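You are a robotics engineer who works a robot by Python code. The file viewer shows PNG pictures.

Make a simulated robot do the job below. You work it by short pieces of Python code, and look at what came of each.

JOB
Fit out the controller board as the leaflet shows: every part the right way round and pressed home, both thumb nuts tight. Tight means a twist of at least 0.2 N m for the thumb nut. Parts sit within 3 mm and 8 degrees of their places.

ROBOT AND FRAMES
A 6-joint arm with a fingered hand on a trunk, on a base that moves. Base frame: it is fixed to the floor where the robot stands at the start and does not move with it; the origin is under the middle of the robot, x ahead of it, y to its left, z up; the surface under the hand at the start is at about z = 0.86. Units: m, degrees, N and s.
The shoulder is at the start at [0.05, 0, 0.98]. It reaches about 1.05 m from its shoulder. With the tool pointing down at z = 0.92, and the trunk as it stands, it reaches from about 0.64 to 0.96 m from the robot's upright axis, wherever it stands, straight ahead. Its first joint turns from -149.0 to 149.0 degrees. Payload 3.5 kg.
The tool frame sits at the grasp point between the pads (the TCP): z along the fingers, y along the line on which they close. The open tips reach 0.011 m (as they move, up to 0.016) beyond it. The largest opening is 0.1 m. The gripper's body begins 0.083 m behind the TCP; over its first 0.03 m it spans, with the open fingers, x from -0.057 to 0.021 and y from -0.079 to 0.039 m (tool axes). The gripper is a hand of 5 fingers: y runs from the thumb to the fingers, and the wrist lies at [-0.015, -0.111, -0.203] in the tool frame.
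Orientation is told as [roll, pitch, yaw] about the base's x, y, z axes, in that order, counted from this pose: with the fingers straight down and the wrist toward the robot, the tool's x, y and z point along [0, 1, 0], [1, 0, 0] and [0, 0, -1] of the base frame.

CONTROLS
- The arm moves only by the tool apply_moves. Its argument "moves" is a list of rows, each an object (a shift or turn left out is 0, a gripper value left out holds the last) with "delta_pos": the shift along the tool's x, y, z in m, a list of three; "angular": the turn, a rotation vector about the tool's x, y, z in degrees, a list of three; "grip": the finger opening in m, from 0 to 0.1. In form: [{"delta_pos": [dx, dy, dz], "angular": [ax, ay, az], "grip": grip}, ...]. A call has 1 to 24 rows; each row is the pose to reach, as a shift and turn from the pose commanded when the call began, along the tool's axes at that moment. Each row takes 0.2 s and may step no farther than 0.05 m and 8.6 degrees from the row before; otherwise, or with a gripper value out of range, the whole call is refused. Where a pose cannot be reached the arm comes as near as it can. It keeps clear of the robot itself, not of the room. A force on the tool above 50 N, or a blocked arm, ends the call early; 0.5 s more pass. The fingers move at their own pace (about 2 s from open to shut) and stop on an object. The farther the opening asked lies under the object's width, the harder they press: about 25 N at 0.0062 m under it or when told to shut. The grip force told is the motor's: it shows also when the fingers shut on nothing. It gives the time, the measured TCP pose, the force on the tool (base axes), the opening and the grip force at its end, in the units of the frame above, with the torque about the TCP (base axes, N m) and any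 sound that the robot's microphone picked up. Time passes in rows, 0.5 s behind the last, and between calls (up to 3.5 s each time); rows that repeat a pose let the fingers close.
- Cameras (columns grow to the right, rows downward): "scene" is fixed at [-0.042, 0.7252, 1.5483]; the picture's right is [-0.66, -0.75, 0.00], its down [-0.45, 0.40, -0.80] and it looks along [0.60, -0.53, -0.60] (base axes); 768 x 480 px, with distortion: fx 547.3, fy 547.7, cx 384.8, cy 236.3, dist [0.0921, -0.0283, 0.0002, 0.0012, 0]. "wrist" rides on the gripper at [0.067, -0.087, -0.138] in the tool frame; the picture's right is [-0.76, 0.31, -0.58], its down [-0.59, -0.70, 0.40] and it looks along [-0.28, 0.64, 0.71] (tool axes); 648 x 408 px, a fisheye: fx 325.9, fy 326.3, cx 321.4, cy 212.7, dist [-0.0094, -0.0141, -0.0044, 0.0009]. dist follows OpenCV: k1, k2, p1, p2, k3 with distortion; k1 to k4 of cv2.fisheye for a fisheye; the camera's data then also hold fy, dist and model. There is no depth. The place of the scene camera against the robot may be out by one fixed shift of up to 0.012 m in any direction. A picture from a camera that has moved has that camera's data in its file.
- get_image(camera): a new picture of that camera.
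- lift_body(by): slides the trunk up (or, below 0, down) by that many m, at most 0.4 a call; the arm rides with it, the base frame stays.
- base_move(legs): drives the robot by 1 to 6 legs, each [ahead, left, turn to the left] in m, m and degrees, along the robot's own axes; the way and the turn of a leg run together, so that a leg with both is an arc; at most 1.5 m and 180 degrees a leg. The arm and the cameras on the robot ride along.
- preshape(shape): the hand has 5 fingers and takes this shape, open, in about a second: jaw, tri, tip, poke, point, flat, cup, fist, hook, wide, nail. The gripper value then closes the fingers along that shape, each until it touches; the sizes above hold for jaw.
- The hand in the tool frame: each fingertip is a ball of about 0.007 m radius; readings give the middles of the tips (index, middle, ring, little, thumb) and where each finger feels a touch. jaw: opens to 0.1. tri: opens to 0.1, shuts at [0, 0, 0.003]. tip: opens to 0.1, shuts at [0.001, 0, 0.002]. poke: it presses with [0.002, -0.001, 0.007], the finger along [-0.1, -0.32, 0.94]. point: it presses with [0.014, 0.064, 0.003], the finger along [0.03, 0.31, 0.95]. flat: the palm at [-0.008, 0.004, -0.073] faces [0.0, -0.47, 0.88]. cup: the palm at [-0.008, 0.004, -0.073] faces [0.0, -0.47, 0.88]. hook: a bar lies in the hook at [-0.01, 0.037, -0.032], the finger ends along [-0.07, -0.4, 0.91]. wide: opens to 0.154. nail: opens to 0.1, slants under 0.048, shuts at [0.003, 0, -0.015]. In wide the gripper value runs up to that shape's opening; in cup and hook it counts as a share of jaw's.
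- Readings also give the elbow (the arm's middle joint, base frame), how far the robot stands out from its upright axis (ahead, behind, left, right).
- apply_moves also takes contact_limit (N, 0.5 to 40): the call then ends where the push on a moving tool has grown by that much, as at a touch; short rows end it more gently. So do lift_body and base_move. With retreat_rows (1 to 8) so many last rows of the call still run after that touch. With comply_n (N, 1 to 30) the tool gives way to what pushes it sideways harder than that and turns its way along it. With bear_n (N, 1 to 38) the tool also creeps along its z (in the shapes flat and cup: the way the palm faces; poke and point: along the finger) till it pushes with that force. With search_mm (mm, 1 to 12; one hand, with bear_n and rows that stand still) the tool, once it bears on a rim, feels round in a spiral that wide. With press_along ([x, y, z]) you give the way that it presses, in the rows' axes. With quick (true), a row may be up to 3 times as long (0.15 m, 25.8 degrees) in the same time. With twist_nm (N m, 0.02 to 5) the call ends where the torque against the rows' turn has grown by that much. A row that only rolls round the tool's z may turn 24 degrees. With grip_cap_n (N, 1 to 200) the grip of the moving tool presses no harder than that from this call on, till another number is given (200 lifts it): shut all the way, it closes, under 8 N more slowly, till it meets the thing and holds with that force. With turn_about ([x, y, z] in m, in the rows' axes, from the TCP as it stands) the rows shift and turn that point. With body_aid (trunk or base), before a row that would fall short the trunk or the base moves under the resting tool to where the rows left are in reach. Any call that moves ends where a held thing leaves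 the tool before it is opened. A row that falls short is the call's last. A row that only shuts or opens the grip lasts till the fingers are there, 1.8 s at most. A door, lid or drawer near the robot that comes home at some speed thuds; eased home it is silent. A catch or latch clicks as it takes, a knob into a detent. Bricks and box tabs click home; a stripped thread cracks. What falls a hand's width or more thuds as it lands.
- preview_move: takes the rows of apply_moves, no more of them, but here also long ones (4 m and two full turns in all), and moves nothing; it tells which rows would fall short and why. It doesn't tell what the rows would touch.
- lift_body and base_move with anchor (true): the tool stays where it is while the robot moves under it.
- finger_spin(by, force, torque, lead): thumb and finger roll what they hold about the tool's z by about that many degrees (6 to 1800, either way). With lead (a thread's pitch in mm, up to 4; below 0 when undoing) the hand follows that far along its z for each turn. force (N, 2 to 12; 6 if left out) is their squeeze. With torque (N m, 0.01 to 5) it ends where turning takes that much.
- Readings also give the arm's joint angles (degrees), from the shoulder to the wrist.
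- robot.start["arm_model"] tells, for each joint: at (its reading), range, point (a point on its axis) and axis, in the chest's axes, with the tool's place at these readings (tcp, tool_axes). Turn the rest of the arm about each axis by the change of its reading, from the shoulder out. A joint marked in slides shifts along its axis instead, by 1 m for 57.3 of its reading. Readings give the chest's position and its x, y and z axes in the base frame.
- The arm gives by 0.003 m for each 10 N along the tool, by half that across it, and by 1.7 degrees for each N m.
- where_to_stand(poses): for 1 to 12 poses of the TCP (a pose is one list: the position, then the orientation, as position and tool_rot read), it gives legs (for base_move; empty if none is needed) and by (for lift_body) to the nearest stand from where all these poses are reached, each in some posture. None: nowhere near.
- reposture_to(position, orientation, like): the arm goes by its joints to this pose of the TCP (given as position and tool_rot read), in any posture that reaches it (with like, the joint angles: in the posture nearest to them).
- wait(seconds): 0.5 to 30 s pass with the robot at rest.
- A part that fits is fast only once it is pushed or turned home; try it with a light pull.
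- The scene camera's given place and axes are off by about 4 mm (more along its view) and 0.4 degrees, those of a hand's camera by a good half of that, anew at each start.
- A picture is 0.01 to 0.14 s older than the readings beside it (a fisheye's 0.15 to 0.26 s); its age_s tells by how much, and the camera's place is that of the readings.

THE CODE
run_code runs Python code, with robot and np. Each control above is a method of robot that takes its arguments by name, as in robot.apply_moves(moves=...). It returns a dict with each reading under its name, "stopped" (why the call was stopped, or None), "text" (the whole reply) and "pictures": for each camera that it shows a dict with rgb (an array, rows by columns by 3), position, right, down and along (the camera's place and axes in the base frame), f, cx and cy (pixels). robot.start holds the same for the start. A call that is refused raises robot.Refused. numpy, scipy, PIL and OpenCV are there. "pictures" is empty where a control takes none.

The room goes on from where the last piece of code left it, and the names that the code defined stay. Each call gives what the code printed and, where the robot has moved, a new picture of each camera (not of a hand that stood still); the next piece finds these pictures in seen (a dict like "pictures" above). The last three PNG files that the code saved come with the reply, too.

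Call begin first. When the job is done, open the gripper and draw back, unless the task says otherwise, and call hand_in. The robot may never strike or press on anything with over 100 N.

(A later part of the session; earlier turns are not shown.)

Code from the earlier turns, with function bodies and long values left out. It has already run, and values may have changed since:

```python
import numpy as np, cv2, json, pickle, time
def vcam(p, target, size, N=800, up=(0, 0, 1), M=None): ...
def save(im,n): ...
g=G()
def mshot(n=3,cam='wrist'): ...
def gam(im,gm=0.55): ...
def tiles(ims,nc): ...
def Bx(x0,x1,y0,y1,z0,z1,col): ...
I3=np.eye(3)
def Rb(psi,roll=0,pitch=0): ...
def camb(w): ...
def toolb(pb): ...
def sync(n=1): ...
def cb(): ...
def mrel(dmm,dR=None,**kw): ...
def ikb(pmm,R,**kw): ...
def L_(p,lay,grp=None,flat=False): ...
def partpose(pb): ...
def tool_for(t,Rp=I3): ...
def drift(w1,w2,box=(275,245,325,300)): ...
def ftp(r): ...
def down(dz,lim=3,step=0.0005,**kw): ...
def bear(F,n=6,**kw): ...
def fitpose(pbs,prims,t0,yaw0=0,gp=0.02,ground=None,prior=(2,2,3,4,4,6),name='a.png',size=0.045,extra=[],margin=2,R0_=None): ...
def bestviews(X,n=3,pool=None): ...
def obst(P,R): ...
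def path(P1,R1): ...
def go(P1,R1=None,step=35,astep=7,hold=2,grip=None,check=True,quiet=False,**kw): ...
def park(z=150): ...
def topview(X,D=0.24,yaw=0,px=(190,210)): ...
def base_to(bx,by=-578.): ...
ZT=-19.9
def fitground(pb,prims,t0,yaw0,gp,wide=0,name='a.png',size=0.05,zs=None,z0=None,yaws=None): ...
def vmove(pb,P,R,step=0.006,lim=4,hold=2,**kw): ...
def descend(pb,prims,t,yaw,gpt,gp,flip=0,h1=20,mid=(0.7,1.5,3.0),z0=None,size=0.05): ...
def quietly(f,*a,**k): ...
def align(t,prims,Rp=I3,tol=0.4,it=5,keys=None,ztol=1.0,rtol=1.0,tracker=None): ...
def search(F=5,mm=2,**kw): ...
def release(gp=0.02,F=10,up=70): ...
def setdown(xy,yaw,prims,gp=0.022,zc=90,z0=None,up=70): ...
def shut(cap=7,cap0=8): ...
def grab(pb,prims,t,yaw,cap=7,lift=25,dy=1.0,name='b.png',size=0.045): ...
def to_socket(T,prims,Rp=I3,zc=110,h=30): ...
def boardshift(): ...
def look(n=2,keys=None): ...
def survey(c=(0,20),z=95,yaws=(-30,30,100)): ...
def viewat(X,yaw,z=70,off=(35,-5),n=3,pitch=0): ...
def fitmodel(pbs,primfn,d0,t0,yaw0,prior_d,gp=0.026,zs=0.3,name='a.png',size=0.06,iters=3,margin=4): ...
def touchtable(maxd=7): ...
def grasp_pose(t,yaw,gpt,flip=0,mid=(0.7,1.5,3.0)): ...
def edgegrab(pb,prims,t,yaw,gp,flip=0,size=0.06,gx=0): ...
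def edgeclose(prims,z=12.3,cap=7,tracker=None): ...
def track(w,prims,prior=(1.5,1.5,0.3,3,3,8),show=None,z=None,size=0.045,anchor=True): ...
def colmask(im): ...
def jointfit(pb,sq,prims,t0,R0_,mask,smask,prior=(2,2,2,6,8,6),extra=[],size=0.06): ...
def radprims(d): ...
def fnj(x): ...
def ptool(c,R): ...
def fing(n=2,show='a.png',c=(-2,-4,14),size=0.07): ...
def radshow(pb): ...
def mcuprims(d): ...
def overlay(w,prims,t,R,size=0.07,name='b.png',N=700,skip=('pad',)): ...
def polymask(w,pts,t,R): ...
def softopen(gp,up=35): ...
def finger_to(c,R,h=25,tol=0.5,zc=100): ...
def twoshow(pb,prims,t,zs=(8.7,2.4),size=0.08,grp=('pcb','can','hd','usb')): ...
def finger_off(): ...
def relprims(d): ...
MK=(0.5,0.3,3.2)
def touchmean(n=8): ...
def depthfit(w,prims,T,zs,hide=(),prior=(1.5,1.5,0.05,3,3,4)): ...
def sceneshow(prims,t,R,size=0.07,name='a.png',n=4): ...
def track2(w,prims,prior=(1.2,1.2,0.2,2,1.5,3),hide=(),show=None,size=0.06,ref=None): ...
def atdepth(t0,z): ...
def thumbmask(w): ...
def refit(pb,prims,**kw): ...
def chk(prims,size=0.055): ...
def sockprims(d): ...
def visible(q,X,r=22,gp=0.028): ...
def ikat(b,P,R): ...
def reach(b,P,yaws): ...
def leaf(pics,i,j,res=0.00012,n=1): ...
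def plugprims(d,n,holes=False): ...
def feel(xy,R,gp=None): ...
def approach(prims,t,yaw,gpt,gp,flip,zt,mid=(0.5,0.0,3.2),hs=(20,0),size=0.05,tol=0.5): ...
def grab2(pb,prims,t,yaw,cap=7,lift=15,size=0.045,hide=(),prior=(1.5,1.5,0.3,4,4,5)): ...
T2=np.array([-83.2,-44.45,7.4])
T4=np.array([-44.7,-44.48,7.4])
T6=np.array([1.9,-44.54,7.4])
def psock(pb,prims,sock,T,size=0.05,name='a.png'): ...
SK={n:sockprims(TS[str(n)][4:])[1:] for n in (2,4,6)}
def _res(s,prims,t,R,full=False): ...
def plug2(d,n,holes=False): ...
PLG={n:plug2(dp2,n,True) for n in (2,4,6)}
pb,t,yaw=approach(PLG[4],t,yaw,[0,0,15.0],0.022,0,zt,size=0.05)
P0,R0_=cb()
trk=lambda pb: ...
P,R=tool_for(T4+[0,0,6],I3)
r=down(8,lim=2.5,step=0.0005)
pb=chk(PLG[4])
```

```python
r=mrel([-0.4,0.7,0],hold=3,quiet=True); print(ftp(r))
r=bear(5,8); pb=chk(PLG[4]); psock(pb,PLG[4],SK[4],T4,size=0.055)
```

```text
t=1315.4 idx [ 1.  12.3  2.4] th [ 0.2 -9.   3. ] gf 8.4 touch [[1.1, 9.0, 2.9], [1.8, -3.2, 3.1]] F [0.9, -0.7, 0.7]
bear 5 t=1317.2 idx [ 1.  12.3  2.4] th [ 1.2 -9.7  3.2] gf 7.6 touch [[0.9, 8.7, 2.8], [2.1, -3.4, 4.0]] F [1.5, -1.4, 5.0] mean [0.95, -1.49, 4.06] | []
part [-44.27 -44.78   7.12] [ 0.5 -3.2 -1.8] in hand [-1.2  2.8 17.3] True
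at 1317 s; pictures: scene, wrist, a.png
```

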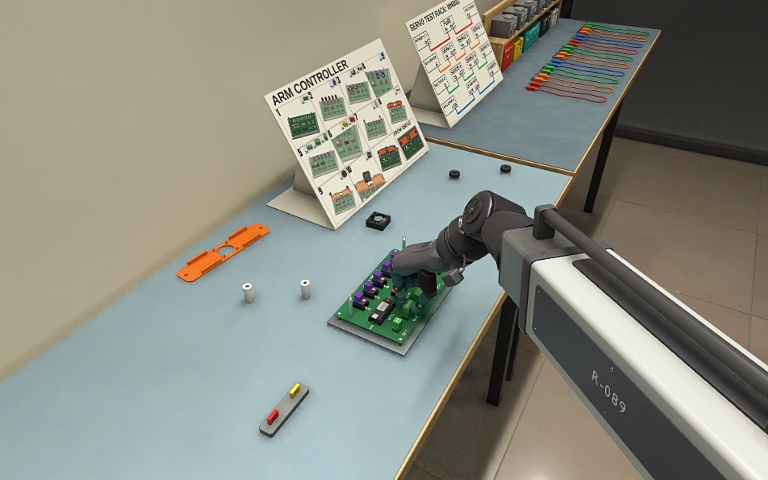

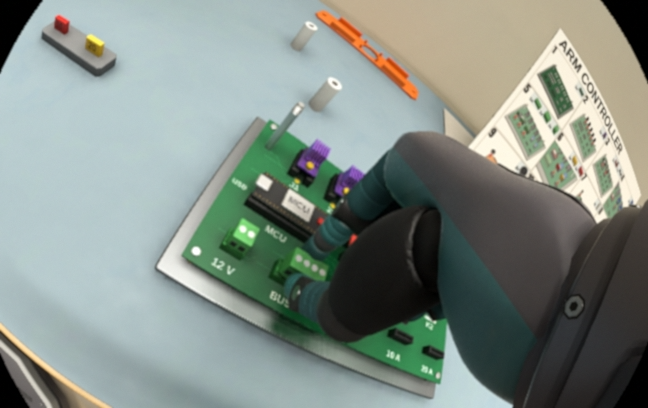

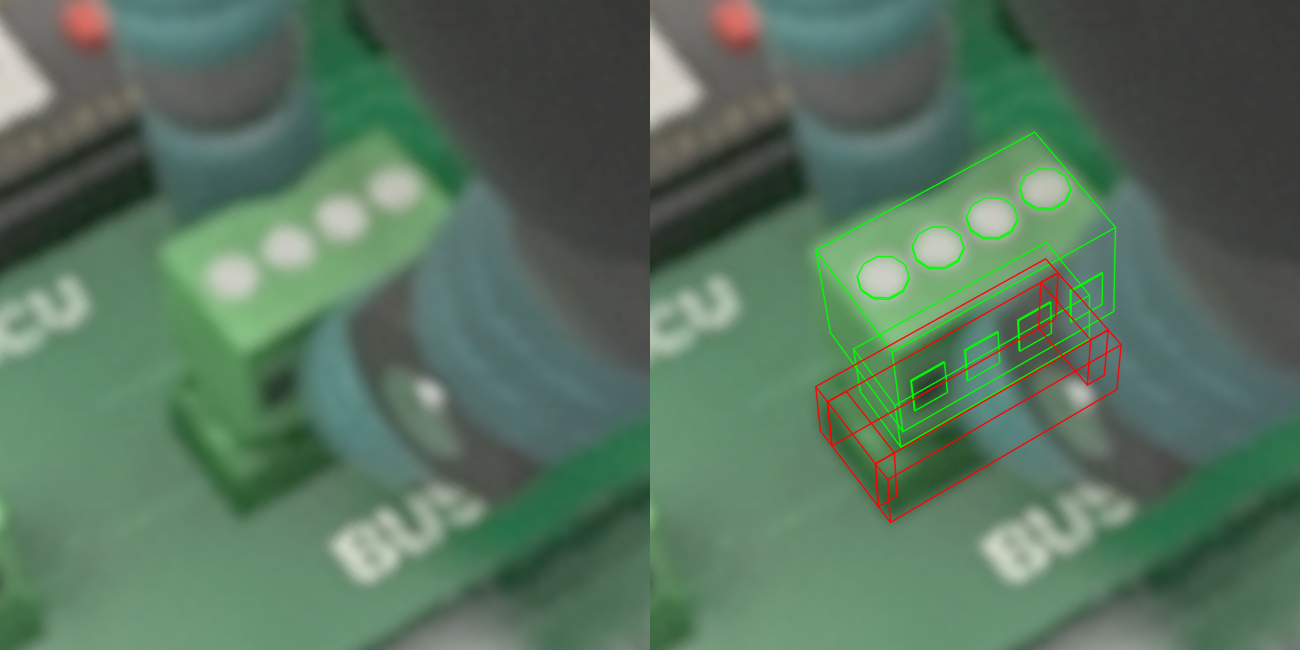

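```python
r=mrel([0,0,3.5],hold=2,quiet=True,step=0.001)
g.ref=(g.tH.copy(),g.RH.copy()); trk=lambda pb:track2(pb,PLG[4],prior=(1.0,1.0,0.3,1.5,1.5,3))
pb=align(T4+[-0.25,0.25,1.5],PLG[4],tol=0.3,it=6,tracker=trk,rtol=1.0)
r=down(8,lim=2.5,step=0.0005); pb=chk(PLG[4]); psock(pb,PLG[4],SK[4],T4,size=0.055)
```

```text
part err [ 0.4   0.92 -0.22] [0.6 0.8 4.6] | in hand [ 0.2  2.  17.5] [ 1.4 -3.2  1.7]
 part err [ 0.54 -0.11  0.46] [-0.  -0.7  0.2] | in hand [ 0.5  2.  17.6] [ 1.3 -2.6  1.9]
 part err [ 0.37 -0.14  0.55] [-0.  -0.3  0.4] | in hand [ 0.3  2.  17.6] [ 1.3 -3.   2.1]
 part err [-0.75  0.75 -0.53] [-2.8 -0.2 -1. ] | in hand [-0.2  1.4 17.6] [-1.3 -3.1  0.6]
 part err [-0.16 -0.18  0.44] [-0.4  0.6 -0.2] | in hand [-0.3  1.5 17.5] [-1.7 -3.5  0.5]
stopped: stopped in row 7: the force on the tool changed by as much as was asked; the commanded pos
t=1324.5 idx [ 1.4 12.   2.8] th [  0.4 -10.1   3.4] gf 8.5 touch [[0.6, 7.0, 2.9], [0.1, -4.7, 3.1]] F [0.8, -1.1, 1.1] Fb [1.3 0.4 1.1] []
part [-44.46 -44.     7.31] [ 1.3 -1.2  1.1] in hand [-1.   1.8 17.5] True
at 1325 s; pictures: scene, wrist, a.png
```

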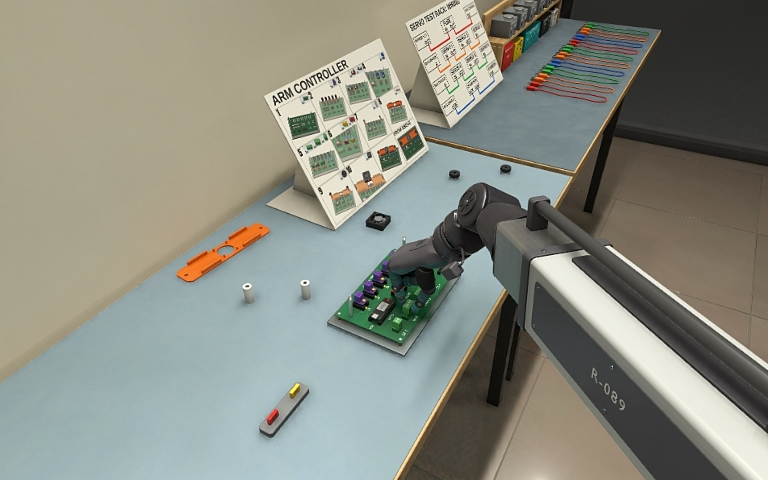

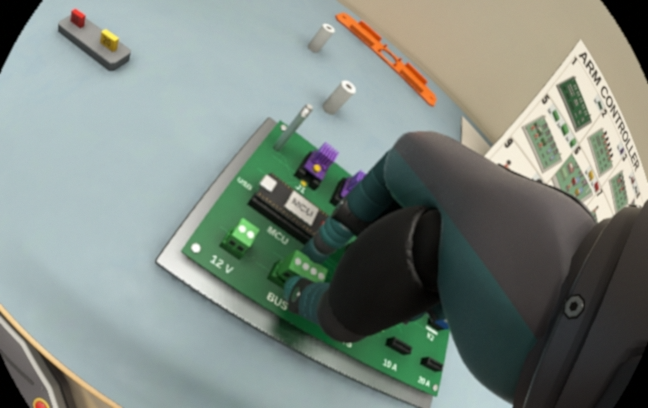

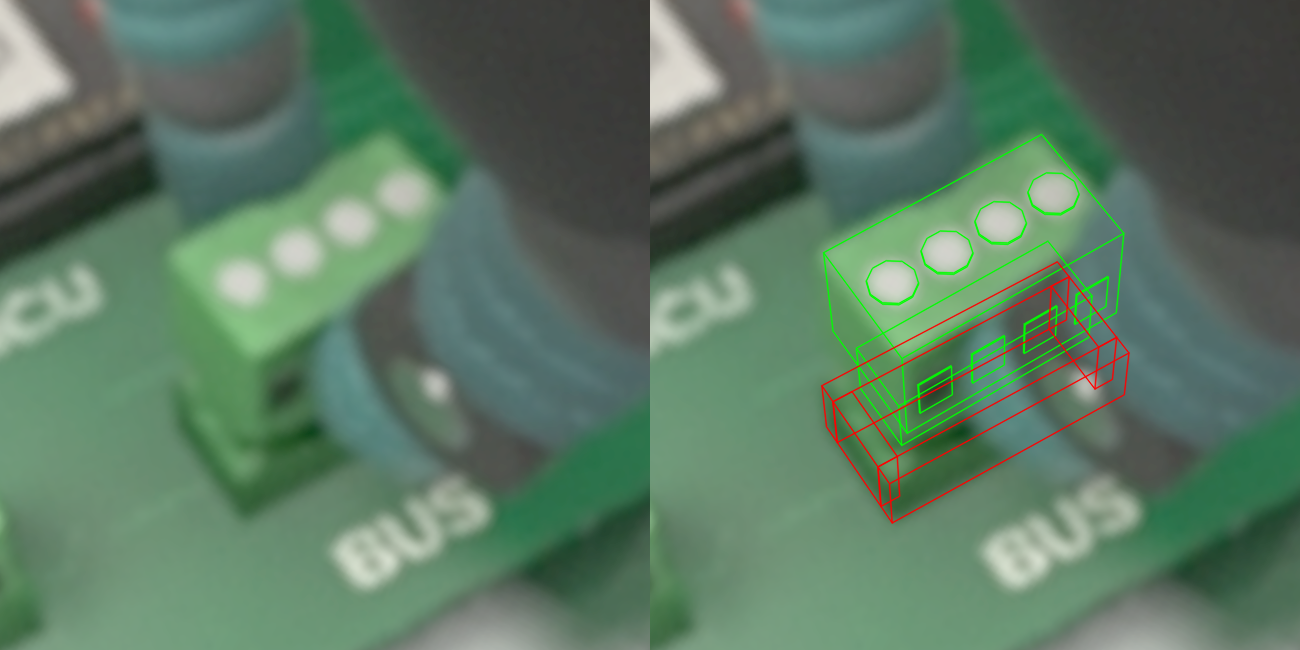

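```python
r=mrel([-0.6,-0.2,0],hold=2,quiet=True)
r=bear(5,3,search_mm=1.5); pb=chk(PLG[4]); psock(pb,PLG[4],SK[4],T4,size=0.055)
```

```text
bear 5 t=1331.6 idx [ 1.4 12.   2.8] th [ 1.1 -9.5  2.5] gf 8.0 touch [[0.9, 8.0, 2.0], [1.0, -4.4, 2.4]] F [-1.5, 1.1, 1.3] mean [-0.12, -0.54, 2.41] | ['the tool went since the first touch: [0.0006, -0.0008, -0.0056]', 'heard: snap', 'stopped in row 3: it sank and bears again, or is held from two sides; the commanded pose is now the measured one']
part [-43.61 -44.04   1.91] [ 1.1 -3.  -1. ] in hand [-0.8  1.6 16.4] True
at 1332 s; pictures: scene, wrist, a.png
```

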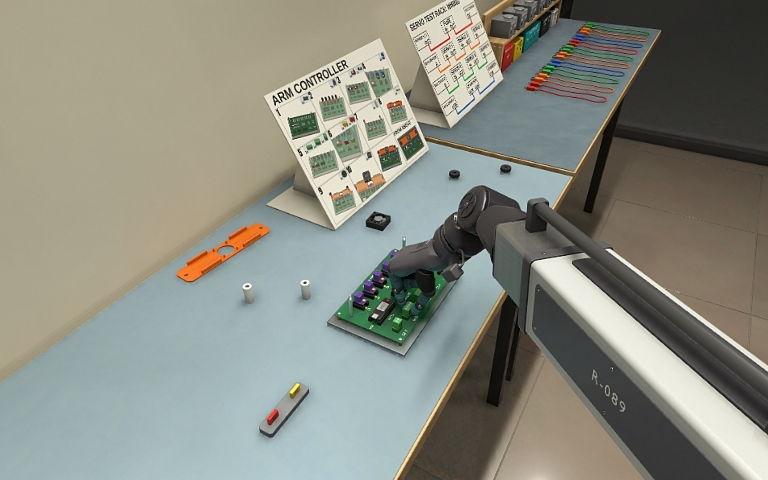

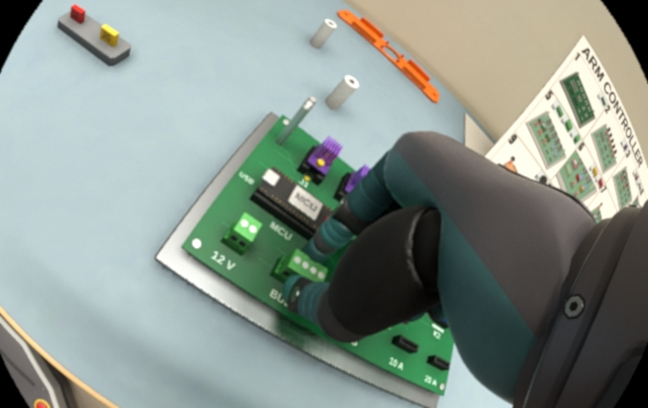

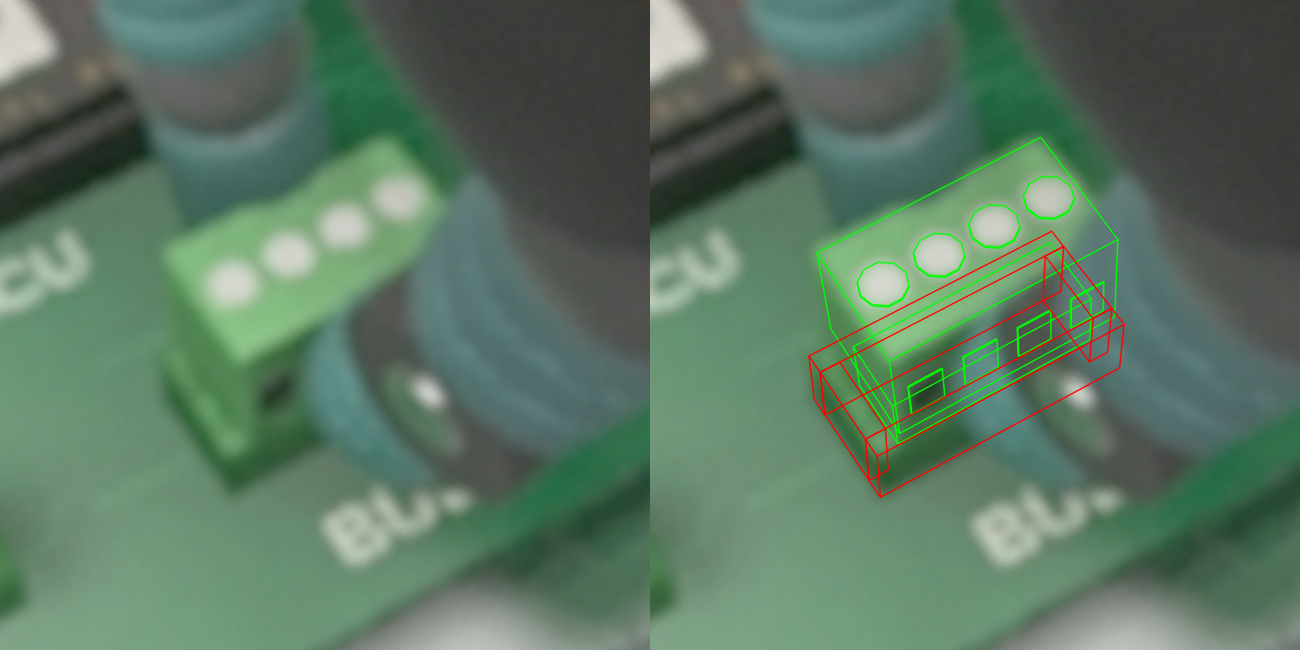

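```python
r=bear(8,5); r=mrel([0,0,2.5],quiet=True,hold=1)
softopen(0.021,up=45); sync(1)
P0,R0_=cb(); go([P0[0],P0[1],80],R0_,quiet=True,hold=0,check=False)
V=[]
for P_,y_ in (([45,-5,70],0),([25,10,70],30),([40,-60,70],-60),([-10,-10,65],5)):
    try: go(P_,Rb(y_,pitch=1),quiet=True); V.append(look(3))
    except RuntimeError as e: print(e)
print([v['ok'] for v in V])
for n,T_ in ((2,T2),(4,T4),(6,T6)):
    vs=[q for q in V if visible(q,[T_[0],T_[1],12],r=int(n*4+10),gp=0.021)]; print(n,len(vs))
    out=fitpose(vs,[p for p in PLG[n] if p['grp'] in('body','screw')],[T_[0],T_[1],1.5],0,gp=0.021,prior=(2,2,3,3,3,4),size=0.05,name={2:'a.png',4:'b.png',6:'c.png'}[n])
```

```text
bear 8 t=1332.8 idx [ 1.4 12.   2.8] th [-0.5 -9.9  3. ] gf 7.8 touch [[1.5, 7.2, 3.4], [0.7, -3.8, 2.7]] F [-0.7, -0.9, 8.4] mean [-1.33, -0.21, 6.08] | []
t=1338.1 idx [ 0.  18.1  4. ] th [ -0.4 -19.    2.1] gf 0.0 touch None F [0.3, 0.2, -0.5]
None
[True, True, True, True]
2 4
pose [-83.46 -43.88   2.21] tilt [2.  0.7] yaw 0.7 sd [0.16 0.17 0.1  0.51 0.49 0.26] [4.  4.4 4.2 4. ]
4 4
pose [-44.97 -42.15   2.62] tilt [7.3 0.7] yaw 0.7 sd [0.13 0.12 0.08 0.36 0.39 0.14] [3.2 3.8 3.5 4.1]
6 3
pose [  2.78 -42.14   2.63] tilt [ 7.3 -2.9] yaw 0.6 sd [0.11 0.04 0.08 0.1  0.33 0.1 ] [3.9 4.1 5.1]
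at 1350 s; pictures: scene, wrist, a.png, b.png, c.png
```

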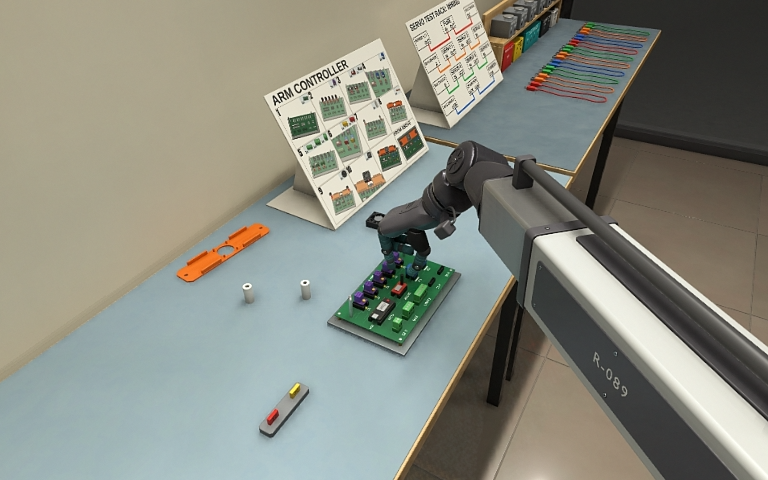

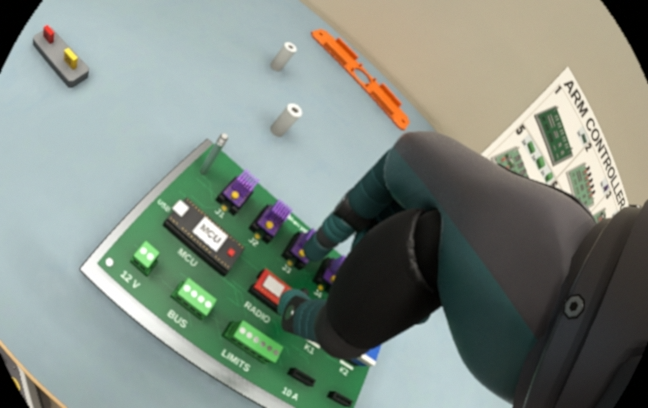

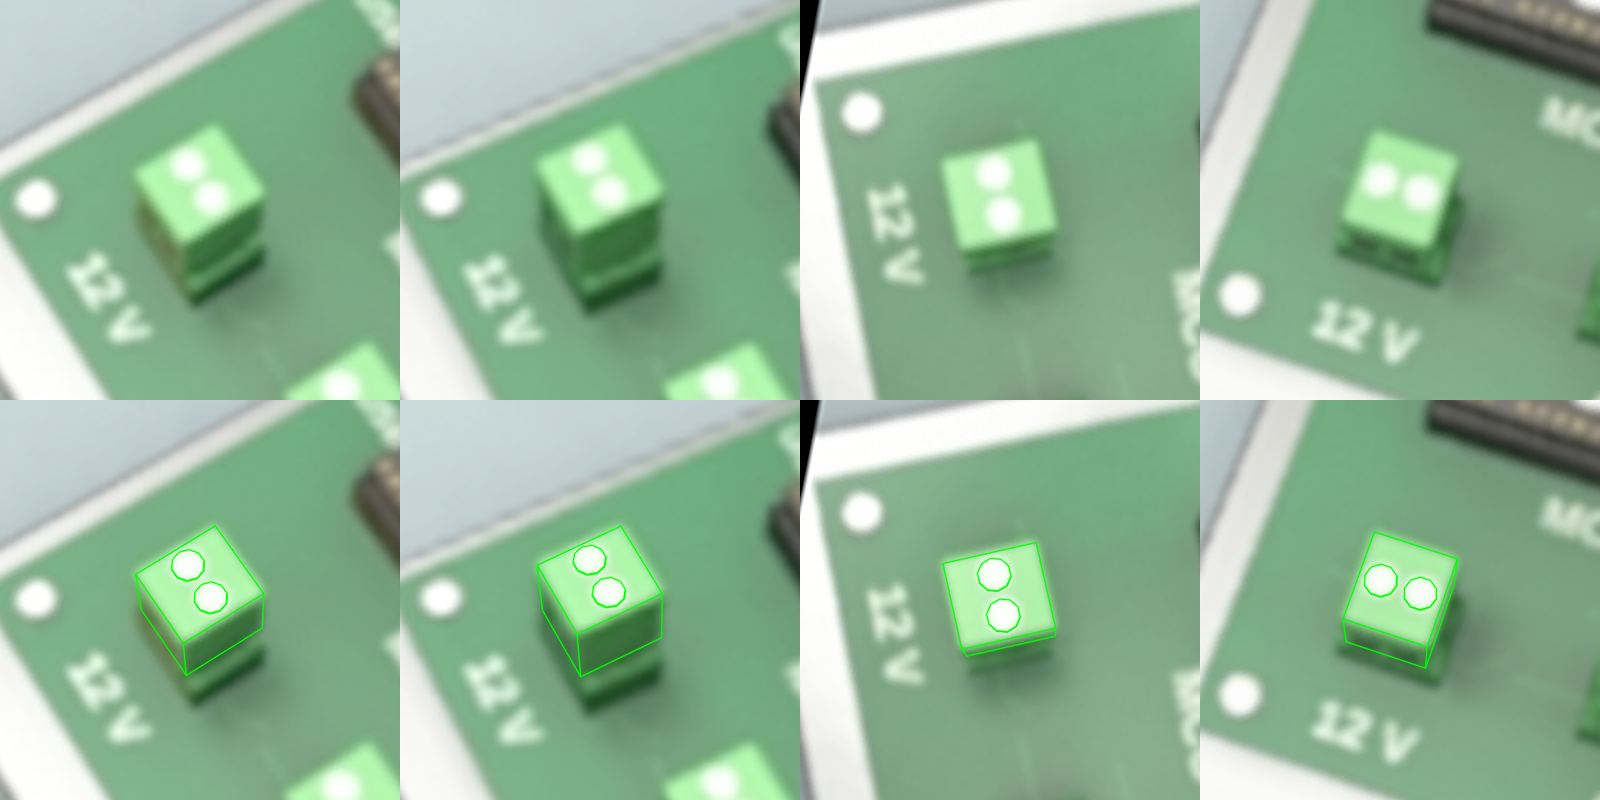

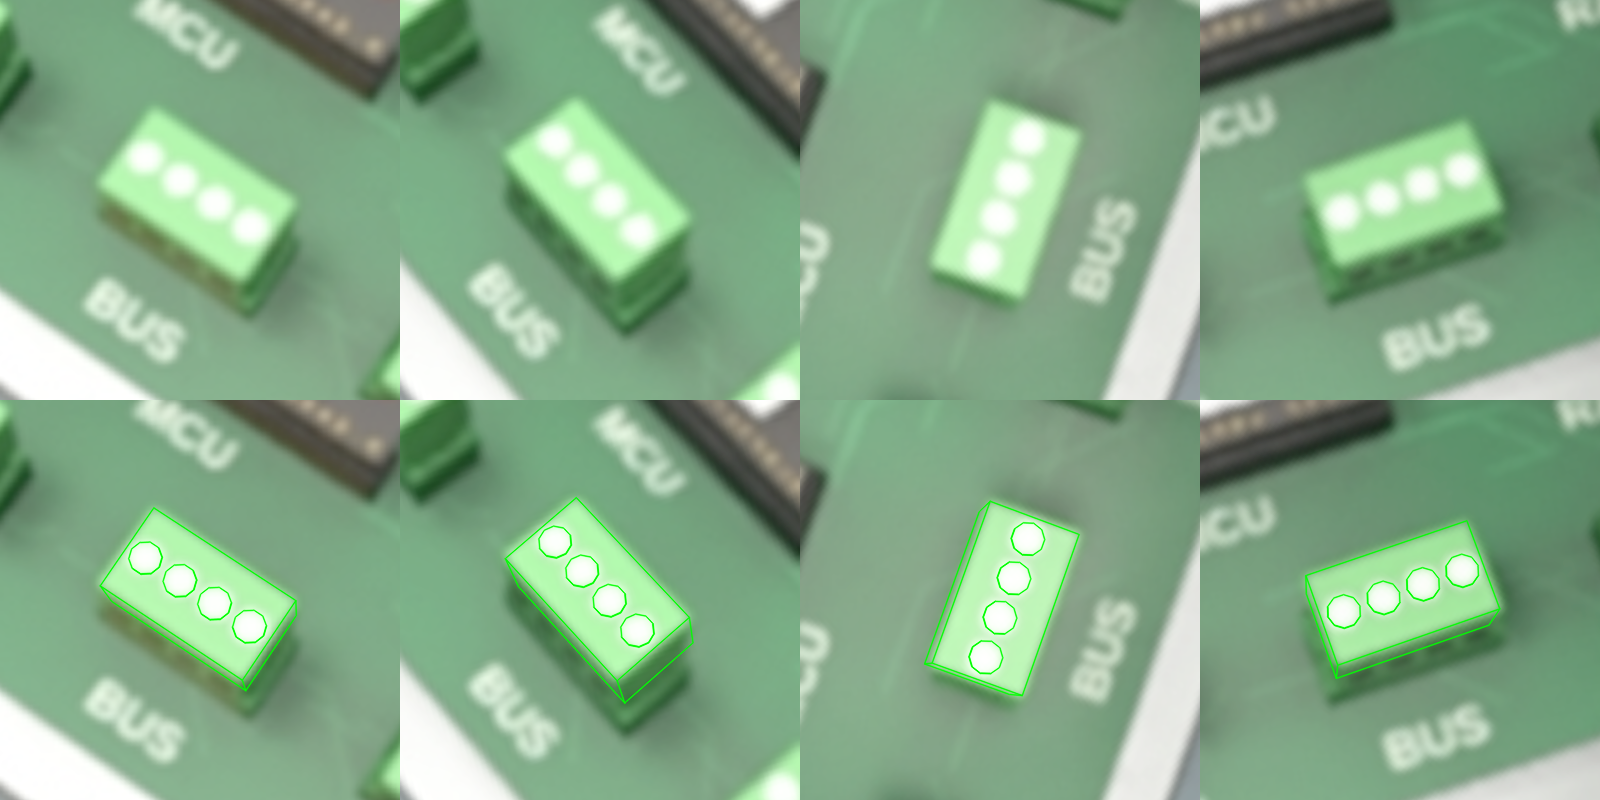

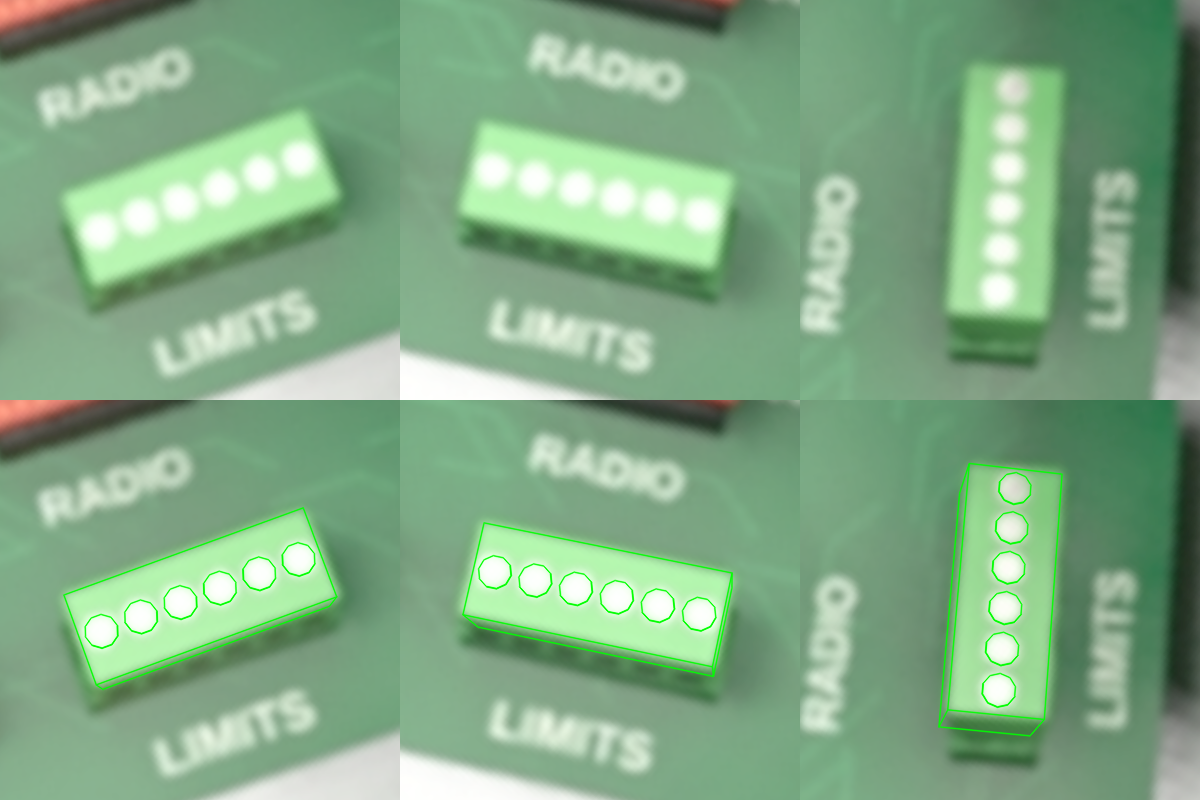

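```python
P0,R0_=cb(); go([P0[0],P0[1],100],R0_,quiet=True,hold=0,check=False)
go([-250,60,90],Rb(0),quiet=True,hold=0)
FV=[]
for y_,off in ((-130,(25,15)),(-80,(25,15)),(-30,(25,25)),(25,(25,25)),(75,(25,15))):
    try: FV.append(viewat([-285,32],y_,z=32,off=off))
    except RuntimeError as e: print(y_,e)
print([v['ok'] for v in FV])
save(tiles([gam(vcam(v,np.array([x_,32,-3])*1e-3,0.045,380)['rgb'],0.7) for x_ in (-311,-260) for v in FV],len(FV)),'a.png')
```

```text
-30 out of reach {'yaw': -12.4, 'el': -10.6, 'L': 0.438, 'bend': 44.7, 'ok': False}
[False, True, False, False]
at 1366 s; pictures: scene, wrist, a.png
```

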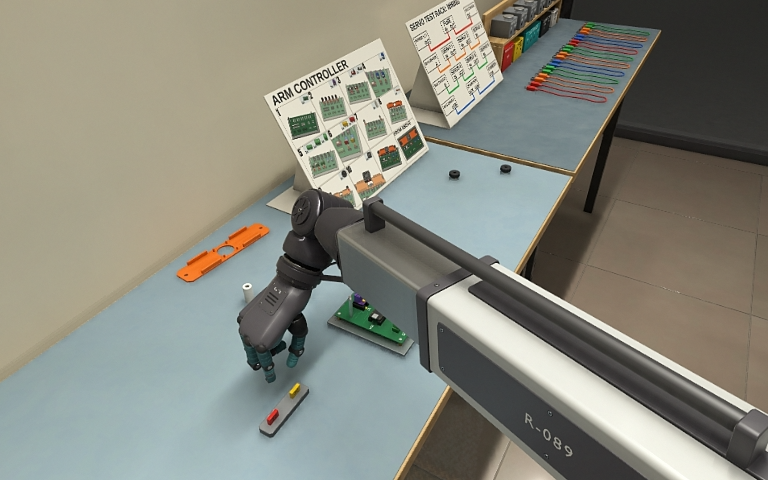

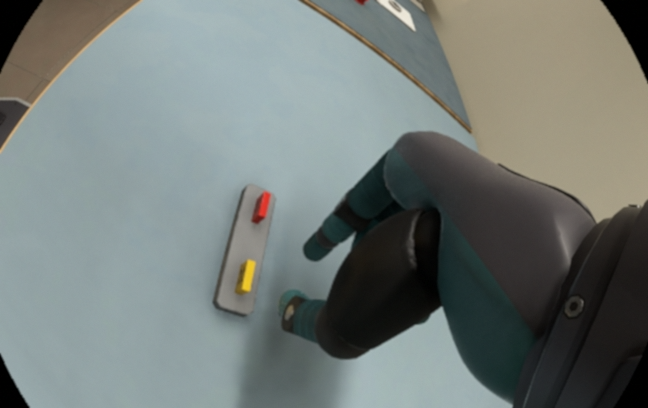

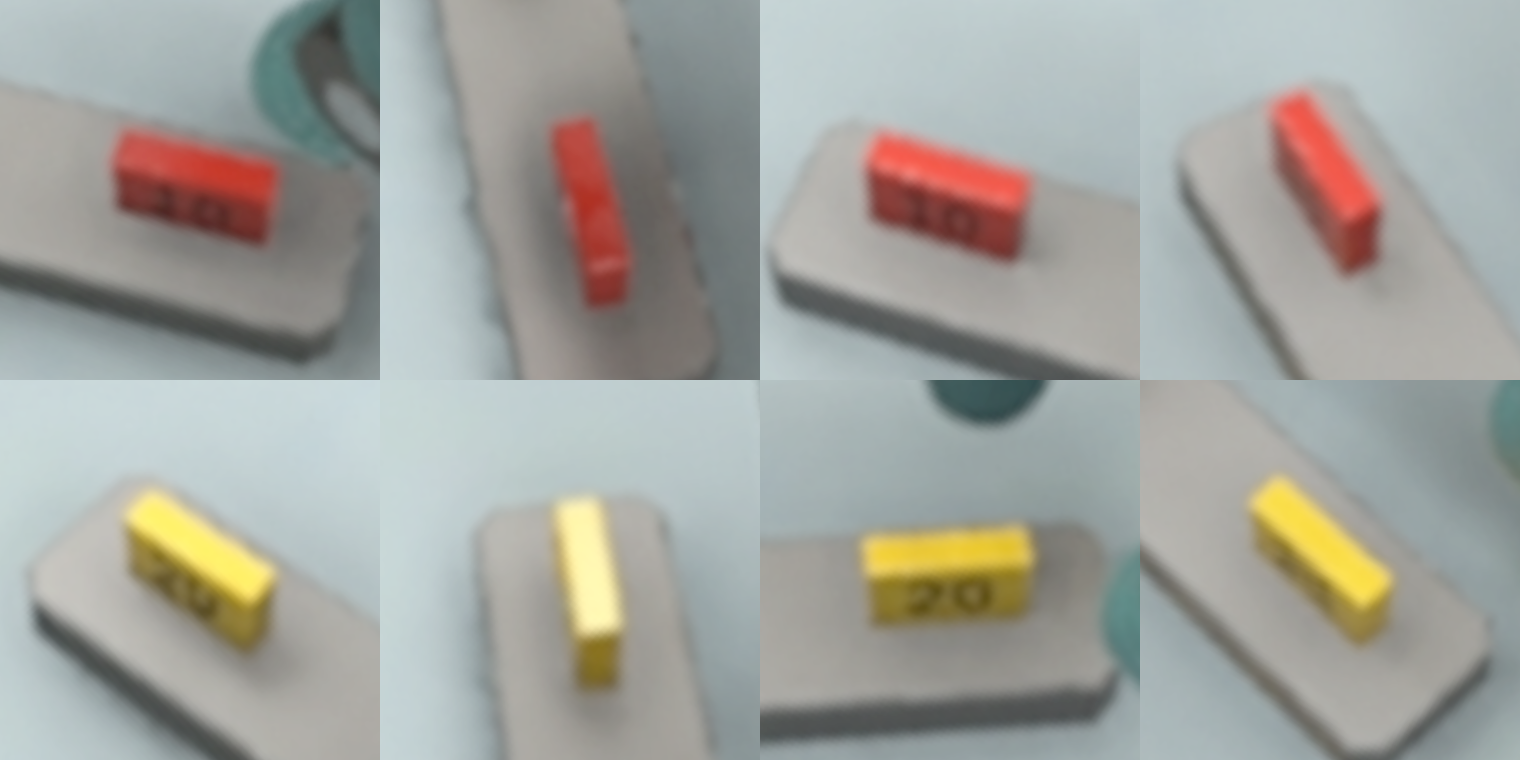

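```python
def fuseprims(d,col,blades=False):
    L,W,H=d[:3]; P=[L_(Bx(-L,L,-W,W,0,H,col),1,'body')]
    if blades:
        bx,bw,bh=d[3:6]
        for s in (-1,1): P.append(L_(Bx(s*bx-bw,s*bx+bw,-0.35,0.35,-bh,0,(150,150,150)),0,'blade',True))
    return P
FX={}
for nm,col,x_ in (('r',(220,50,45),-311),('y',(240,200,40),-260)):
    x=fitmodel(FV,lambda d:fuseprims(d,col),[9.5,2.5,12],[x_,32,ZT+9],0,[1,.5,2],gp=0.021,zs=3,size=0.04,name='a.png' if nm=='r' else 'b.png',iters=4); FX[nm]=x
```

```text
pose [-310.98   31.88  -10.51    0.43] dims [ 9.36  2.42 11.33] sd [0.05 0.04 0.13] [4.  5.6 5.6 4.3]
pose [-260.21   31.78  -10.06    0.86] dims [ 9.46  2.62 11.1 ] sd [0.05 0.03 0.16] [ 5.6 10.4  5.8  4.8]
at 1366 s; pictures: a.png, b.png
```

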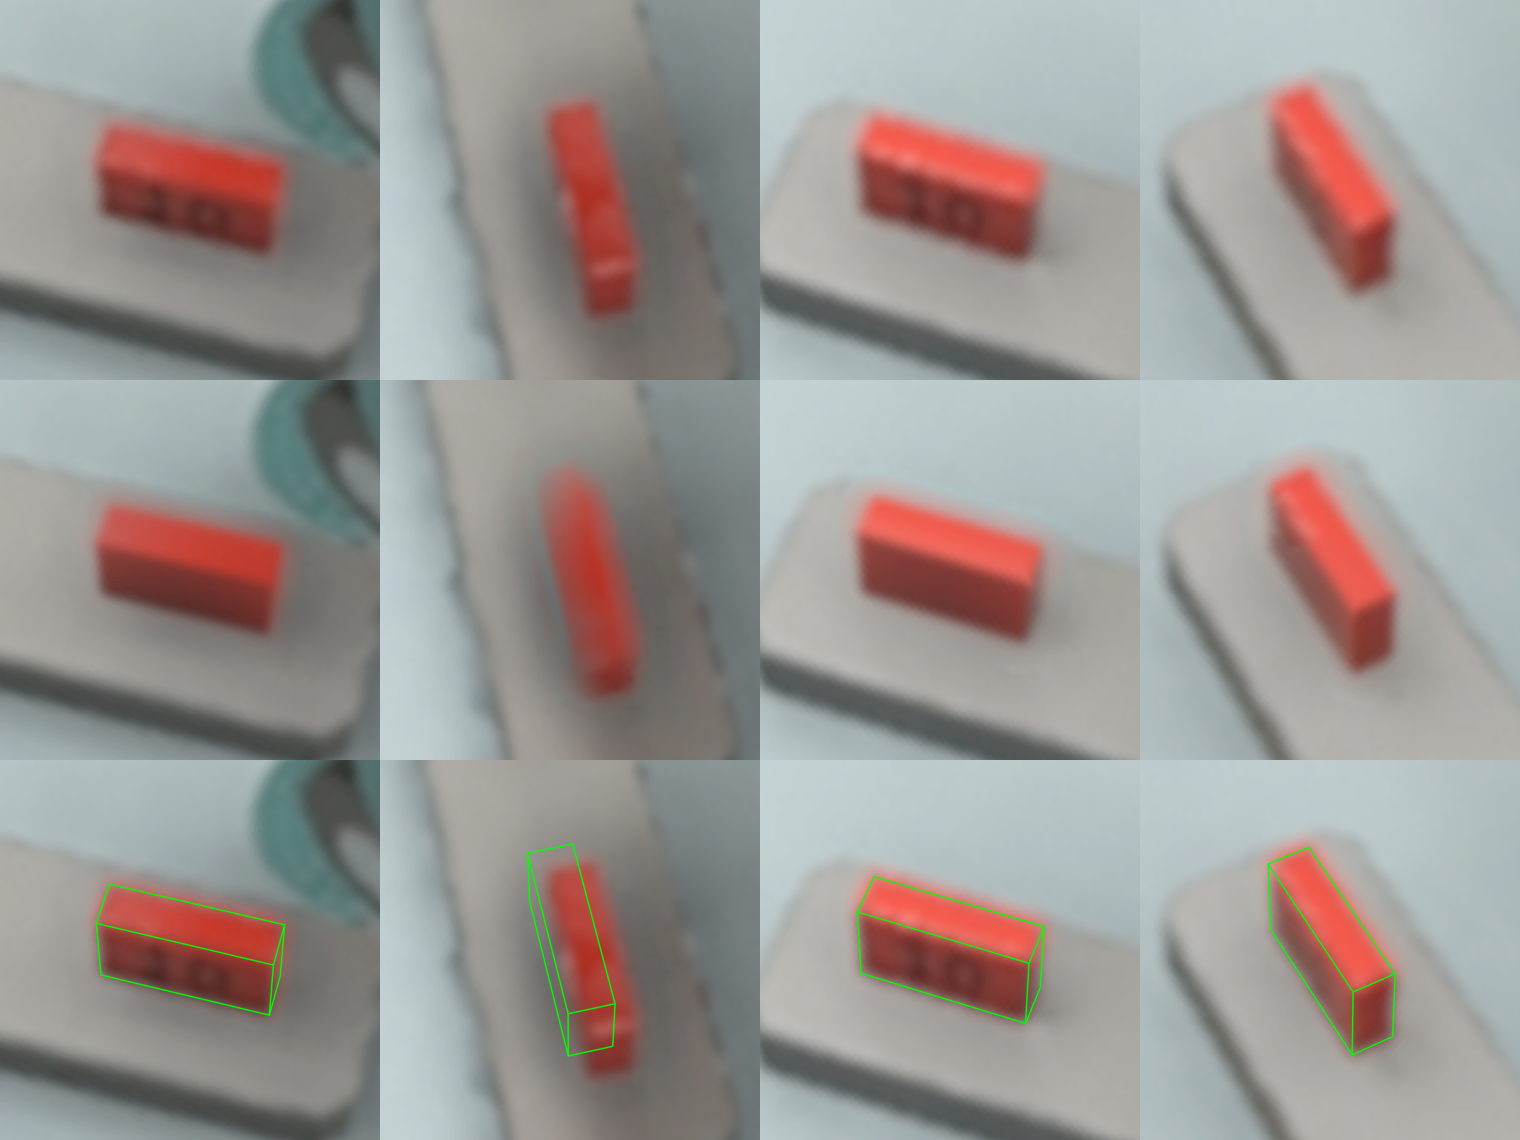

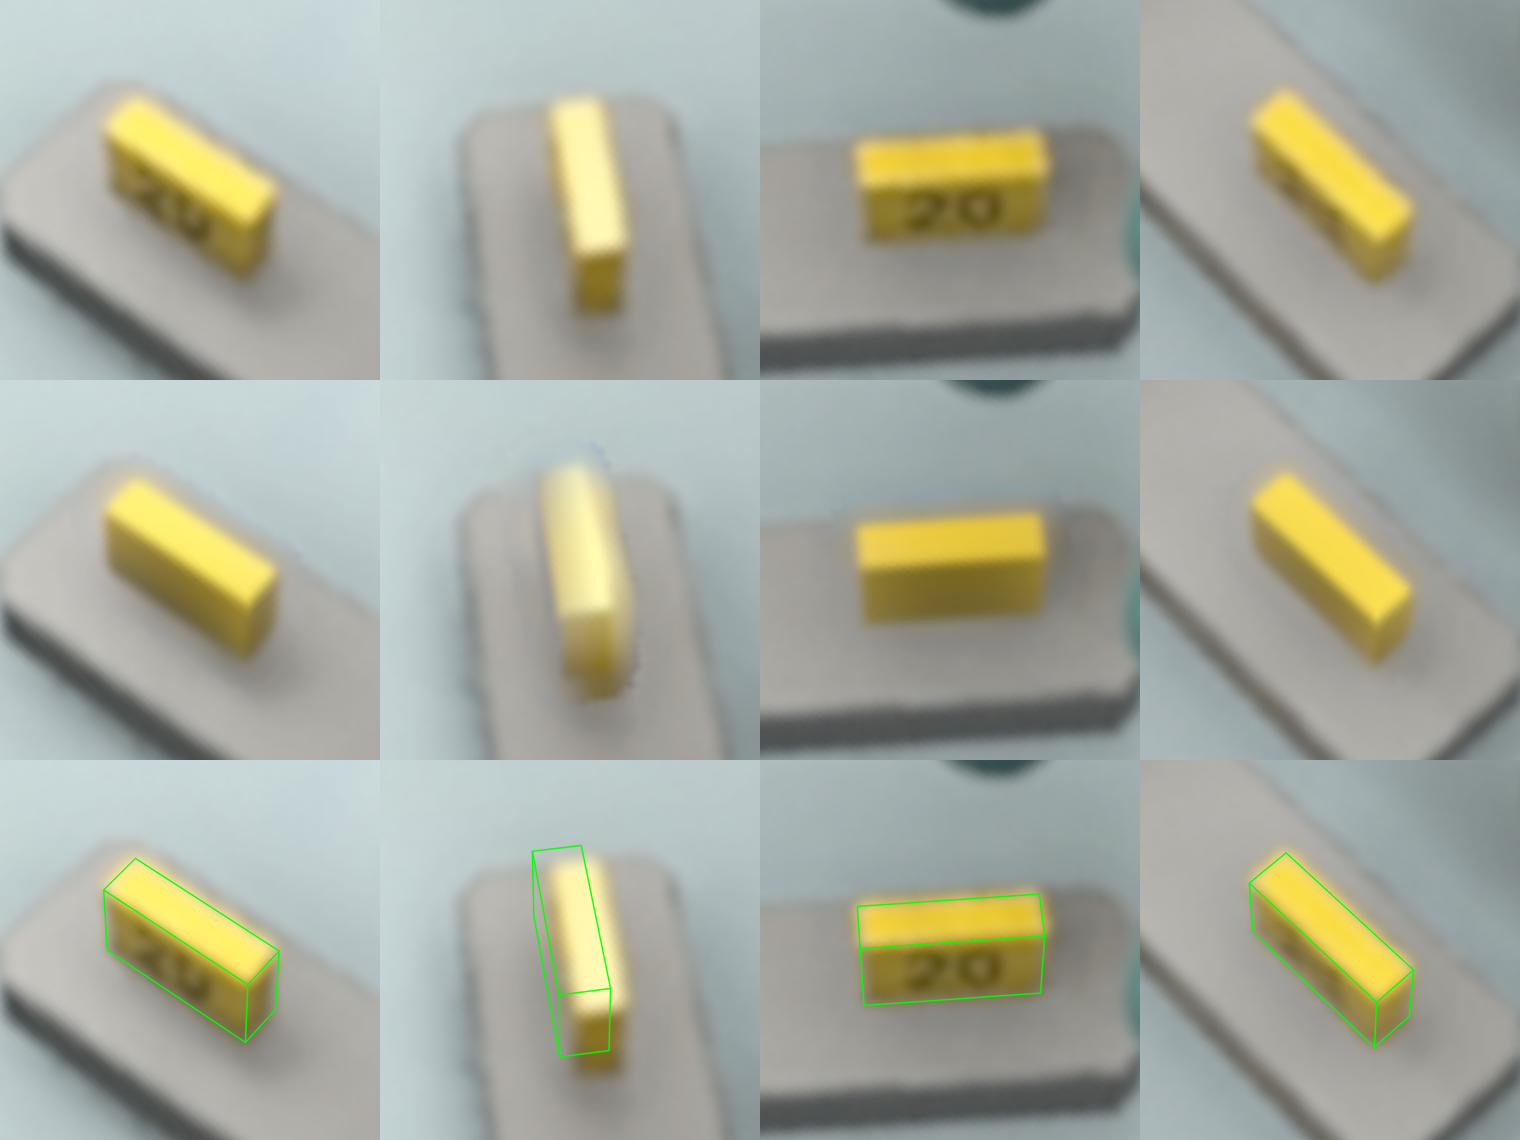

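```python
FUS={'r':fuseprims([9.45,2.5,11.3],(220,50,45)),'y':fuseprims([9.45,2.5,11.3],(240,200,40))}
_look=look
def look_r(n=2,keys=None):
    pb=camb(mshot(n)); pb['ok']=False; return pb
def fusepick(nm,t,yaw=0.0):
    global look
    pr=FUS[nm]; zs_=-10.3; gp=0.028
    P,R=grasp_pose([t[0],t[1],zs_],yaw,[0,0,11.5],-90,mid=MK); print(ikb(P,R))
    go(P+[0,0,60],R,quiet=True,hold=0,grip=gp); go(P+[0,0,30],R,quiet=True)
    look=look_r
    try:
        pb=look(3); g.flex=False; t,yaw=fitground(pb,pr,t,yaw,gp,wide=4,z0=zs_,zs=0.1,name=None,yaws=(0,)); g.flex=True
        pb,t,yaw=approach(pr,t,yaw,[0,0,12.0],gp,-90,zs_,size=0.045,hs=(15,0))
        r=down(6,lim=1.5,step=0.0005); r=bear(2,4); P,Rr=cb(); tc=[a for a in r['touch'] if a]
        zt=min((P+Rr@(np.array(a)*1e3))[2] for a in tc); print('strip at',round(zt,2),tc)
        pb=look(3); t,yaw=fitground(pb,pr,t,yaw,gp,z0=zt,zs=0.1,size=0.045)
        p,Rt=toolb(pb); print('in tool',(Rt.T@(t-p*1e3)).round(2))
    finally: look=_look
    return pb,t,yaw,zt
P0,R0_=cb(); go([P0[0],P0[1],70],R0_,quiet=True,hold=0,check=False)
go([-290,100,70],Rb(0),quiet=True,hold=0)
pb,t,yaw,zt=fusepick('r',[-311,31.9])
```

```text
{'yaw': 0.9, 'el': -11.1, 'L': 0.553, 'bend': 81.5, 'ok': True}
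ground pose [-312.81   30.16  -10.29] yaw -1.3 sd [0.11 0.09 0.1  0.67] [6.4] reading
ground pose [-312.67   30.19  -10.3 ] yaw -1.8 sd [0.16 0.13 0.1  0.98] [2.9] reading
ground pose [-310.03   29.74  -10.3 ] yaw -0.3 sd [0.16 0.14 0.1  1.08] [2.6] reading
ground pose [-311.46   29.49  -10.3 ] yaw 0.4 sd [0.24 0.15 0.1  1.16] [2.5] reading
ground pose [-311.88   30.17  -10.3 ] yaw 0.4 sd [0.24 0.16 0.1  1.16] [2.3] reading
ground pose [-312.12   29.73  -10.3 ] yaw 0.4 sd [0.24 0.15 0.1  1.16] [2.6] reading
ground pose [-312.12   29.73  -10.3 ] yaw 0.4 sd [0.24 0.15 0.1  1.16] [2.6] reading
left to go (tool axes) [ 0.4  -0.38  0.08] [-0.3 -0.   0.8] t=1379.0 idx [-0.5 20.9  4.1] th [ -0.7 -21.9   3.4] gf 0.1 touch None F [0.2, 0.1, -0.7]
stopped: stopped in row 11: the force on the tool changed by as much as was asked; the commanded po
t=1381.8 idx [ 0.5 20.1  3.4] th [ -0.7 -21.9   3.4] gf 0.1 touch None F [-0.8, 0.4, 1.2] Fb [-0.6 -0.6  1.2] []
bear 2 t=1382.7 idx [-0.5 20.7  4.5] th [ -0.7 -21.9   3.4] gf 0.1 touch [[3.1, 25.0, 11.2], None] F [0.8, -0.3, 2.6] mean [0.36, -0.02, 1.76] | []
strip at -9.96 [[0.0031, 0.025, 0.0112]]
ground pose [-311.96   30.59   -9.96] yaw 0.5 sd [0.36 0.22 0.1  1.42] [2.3] reading
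in tool [ 0.85 -0.09 11.59]
at 1383 s; pictures: scene, wrist, a.png
```

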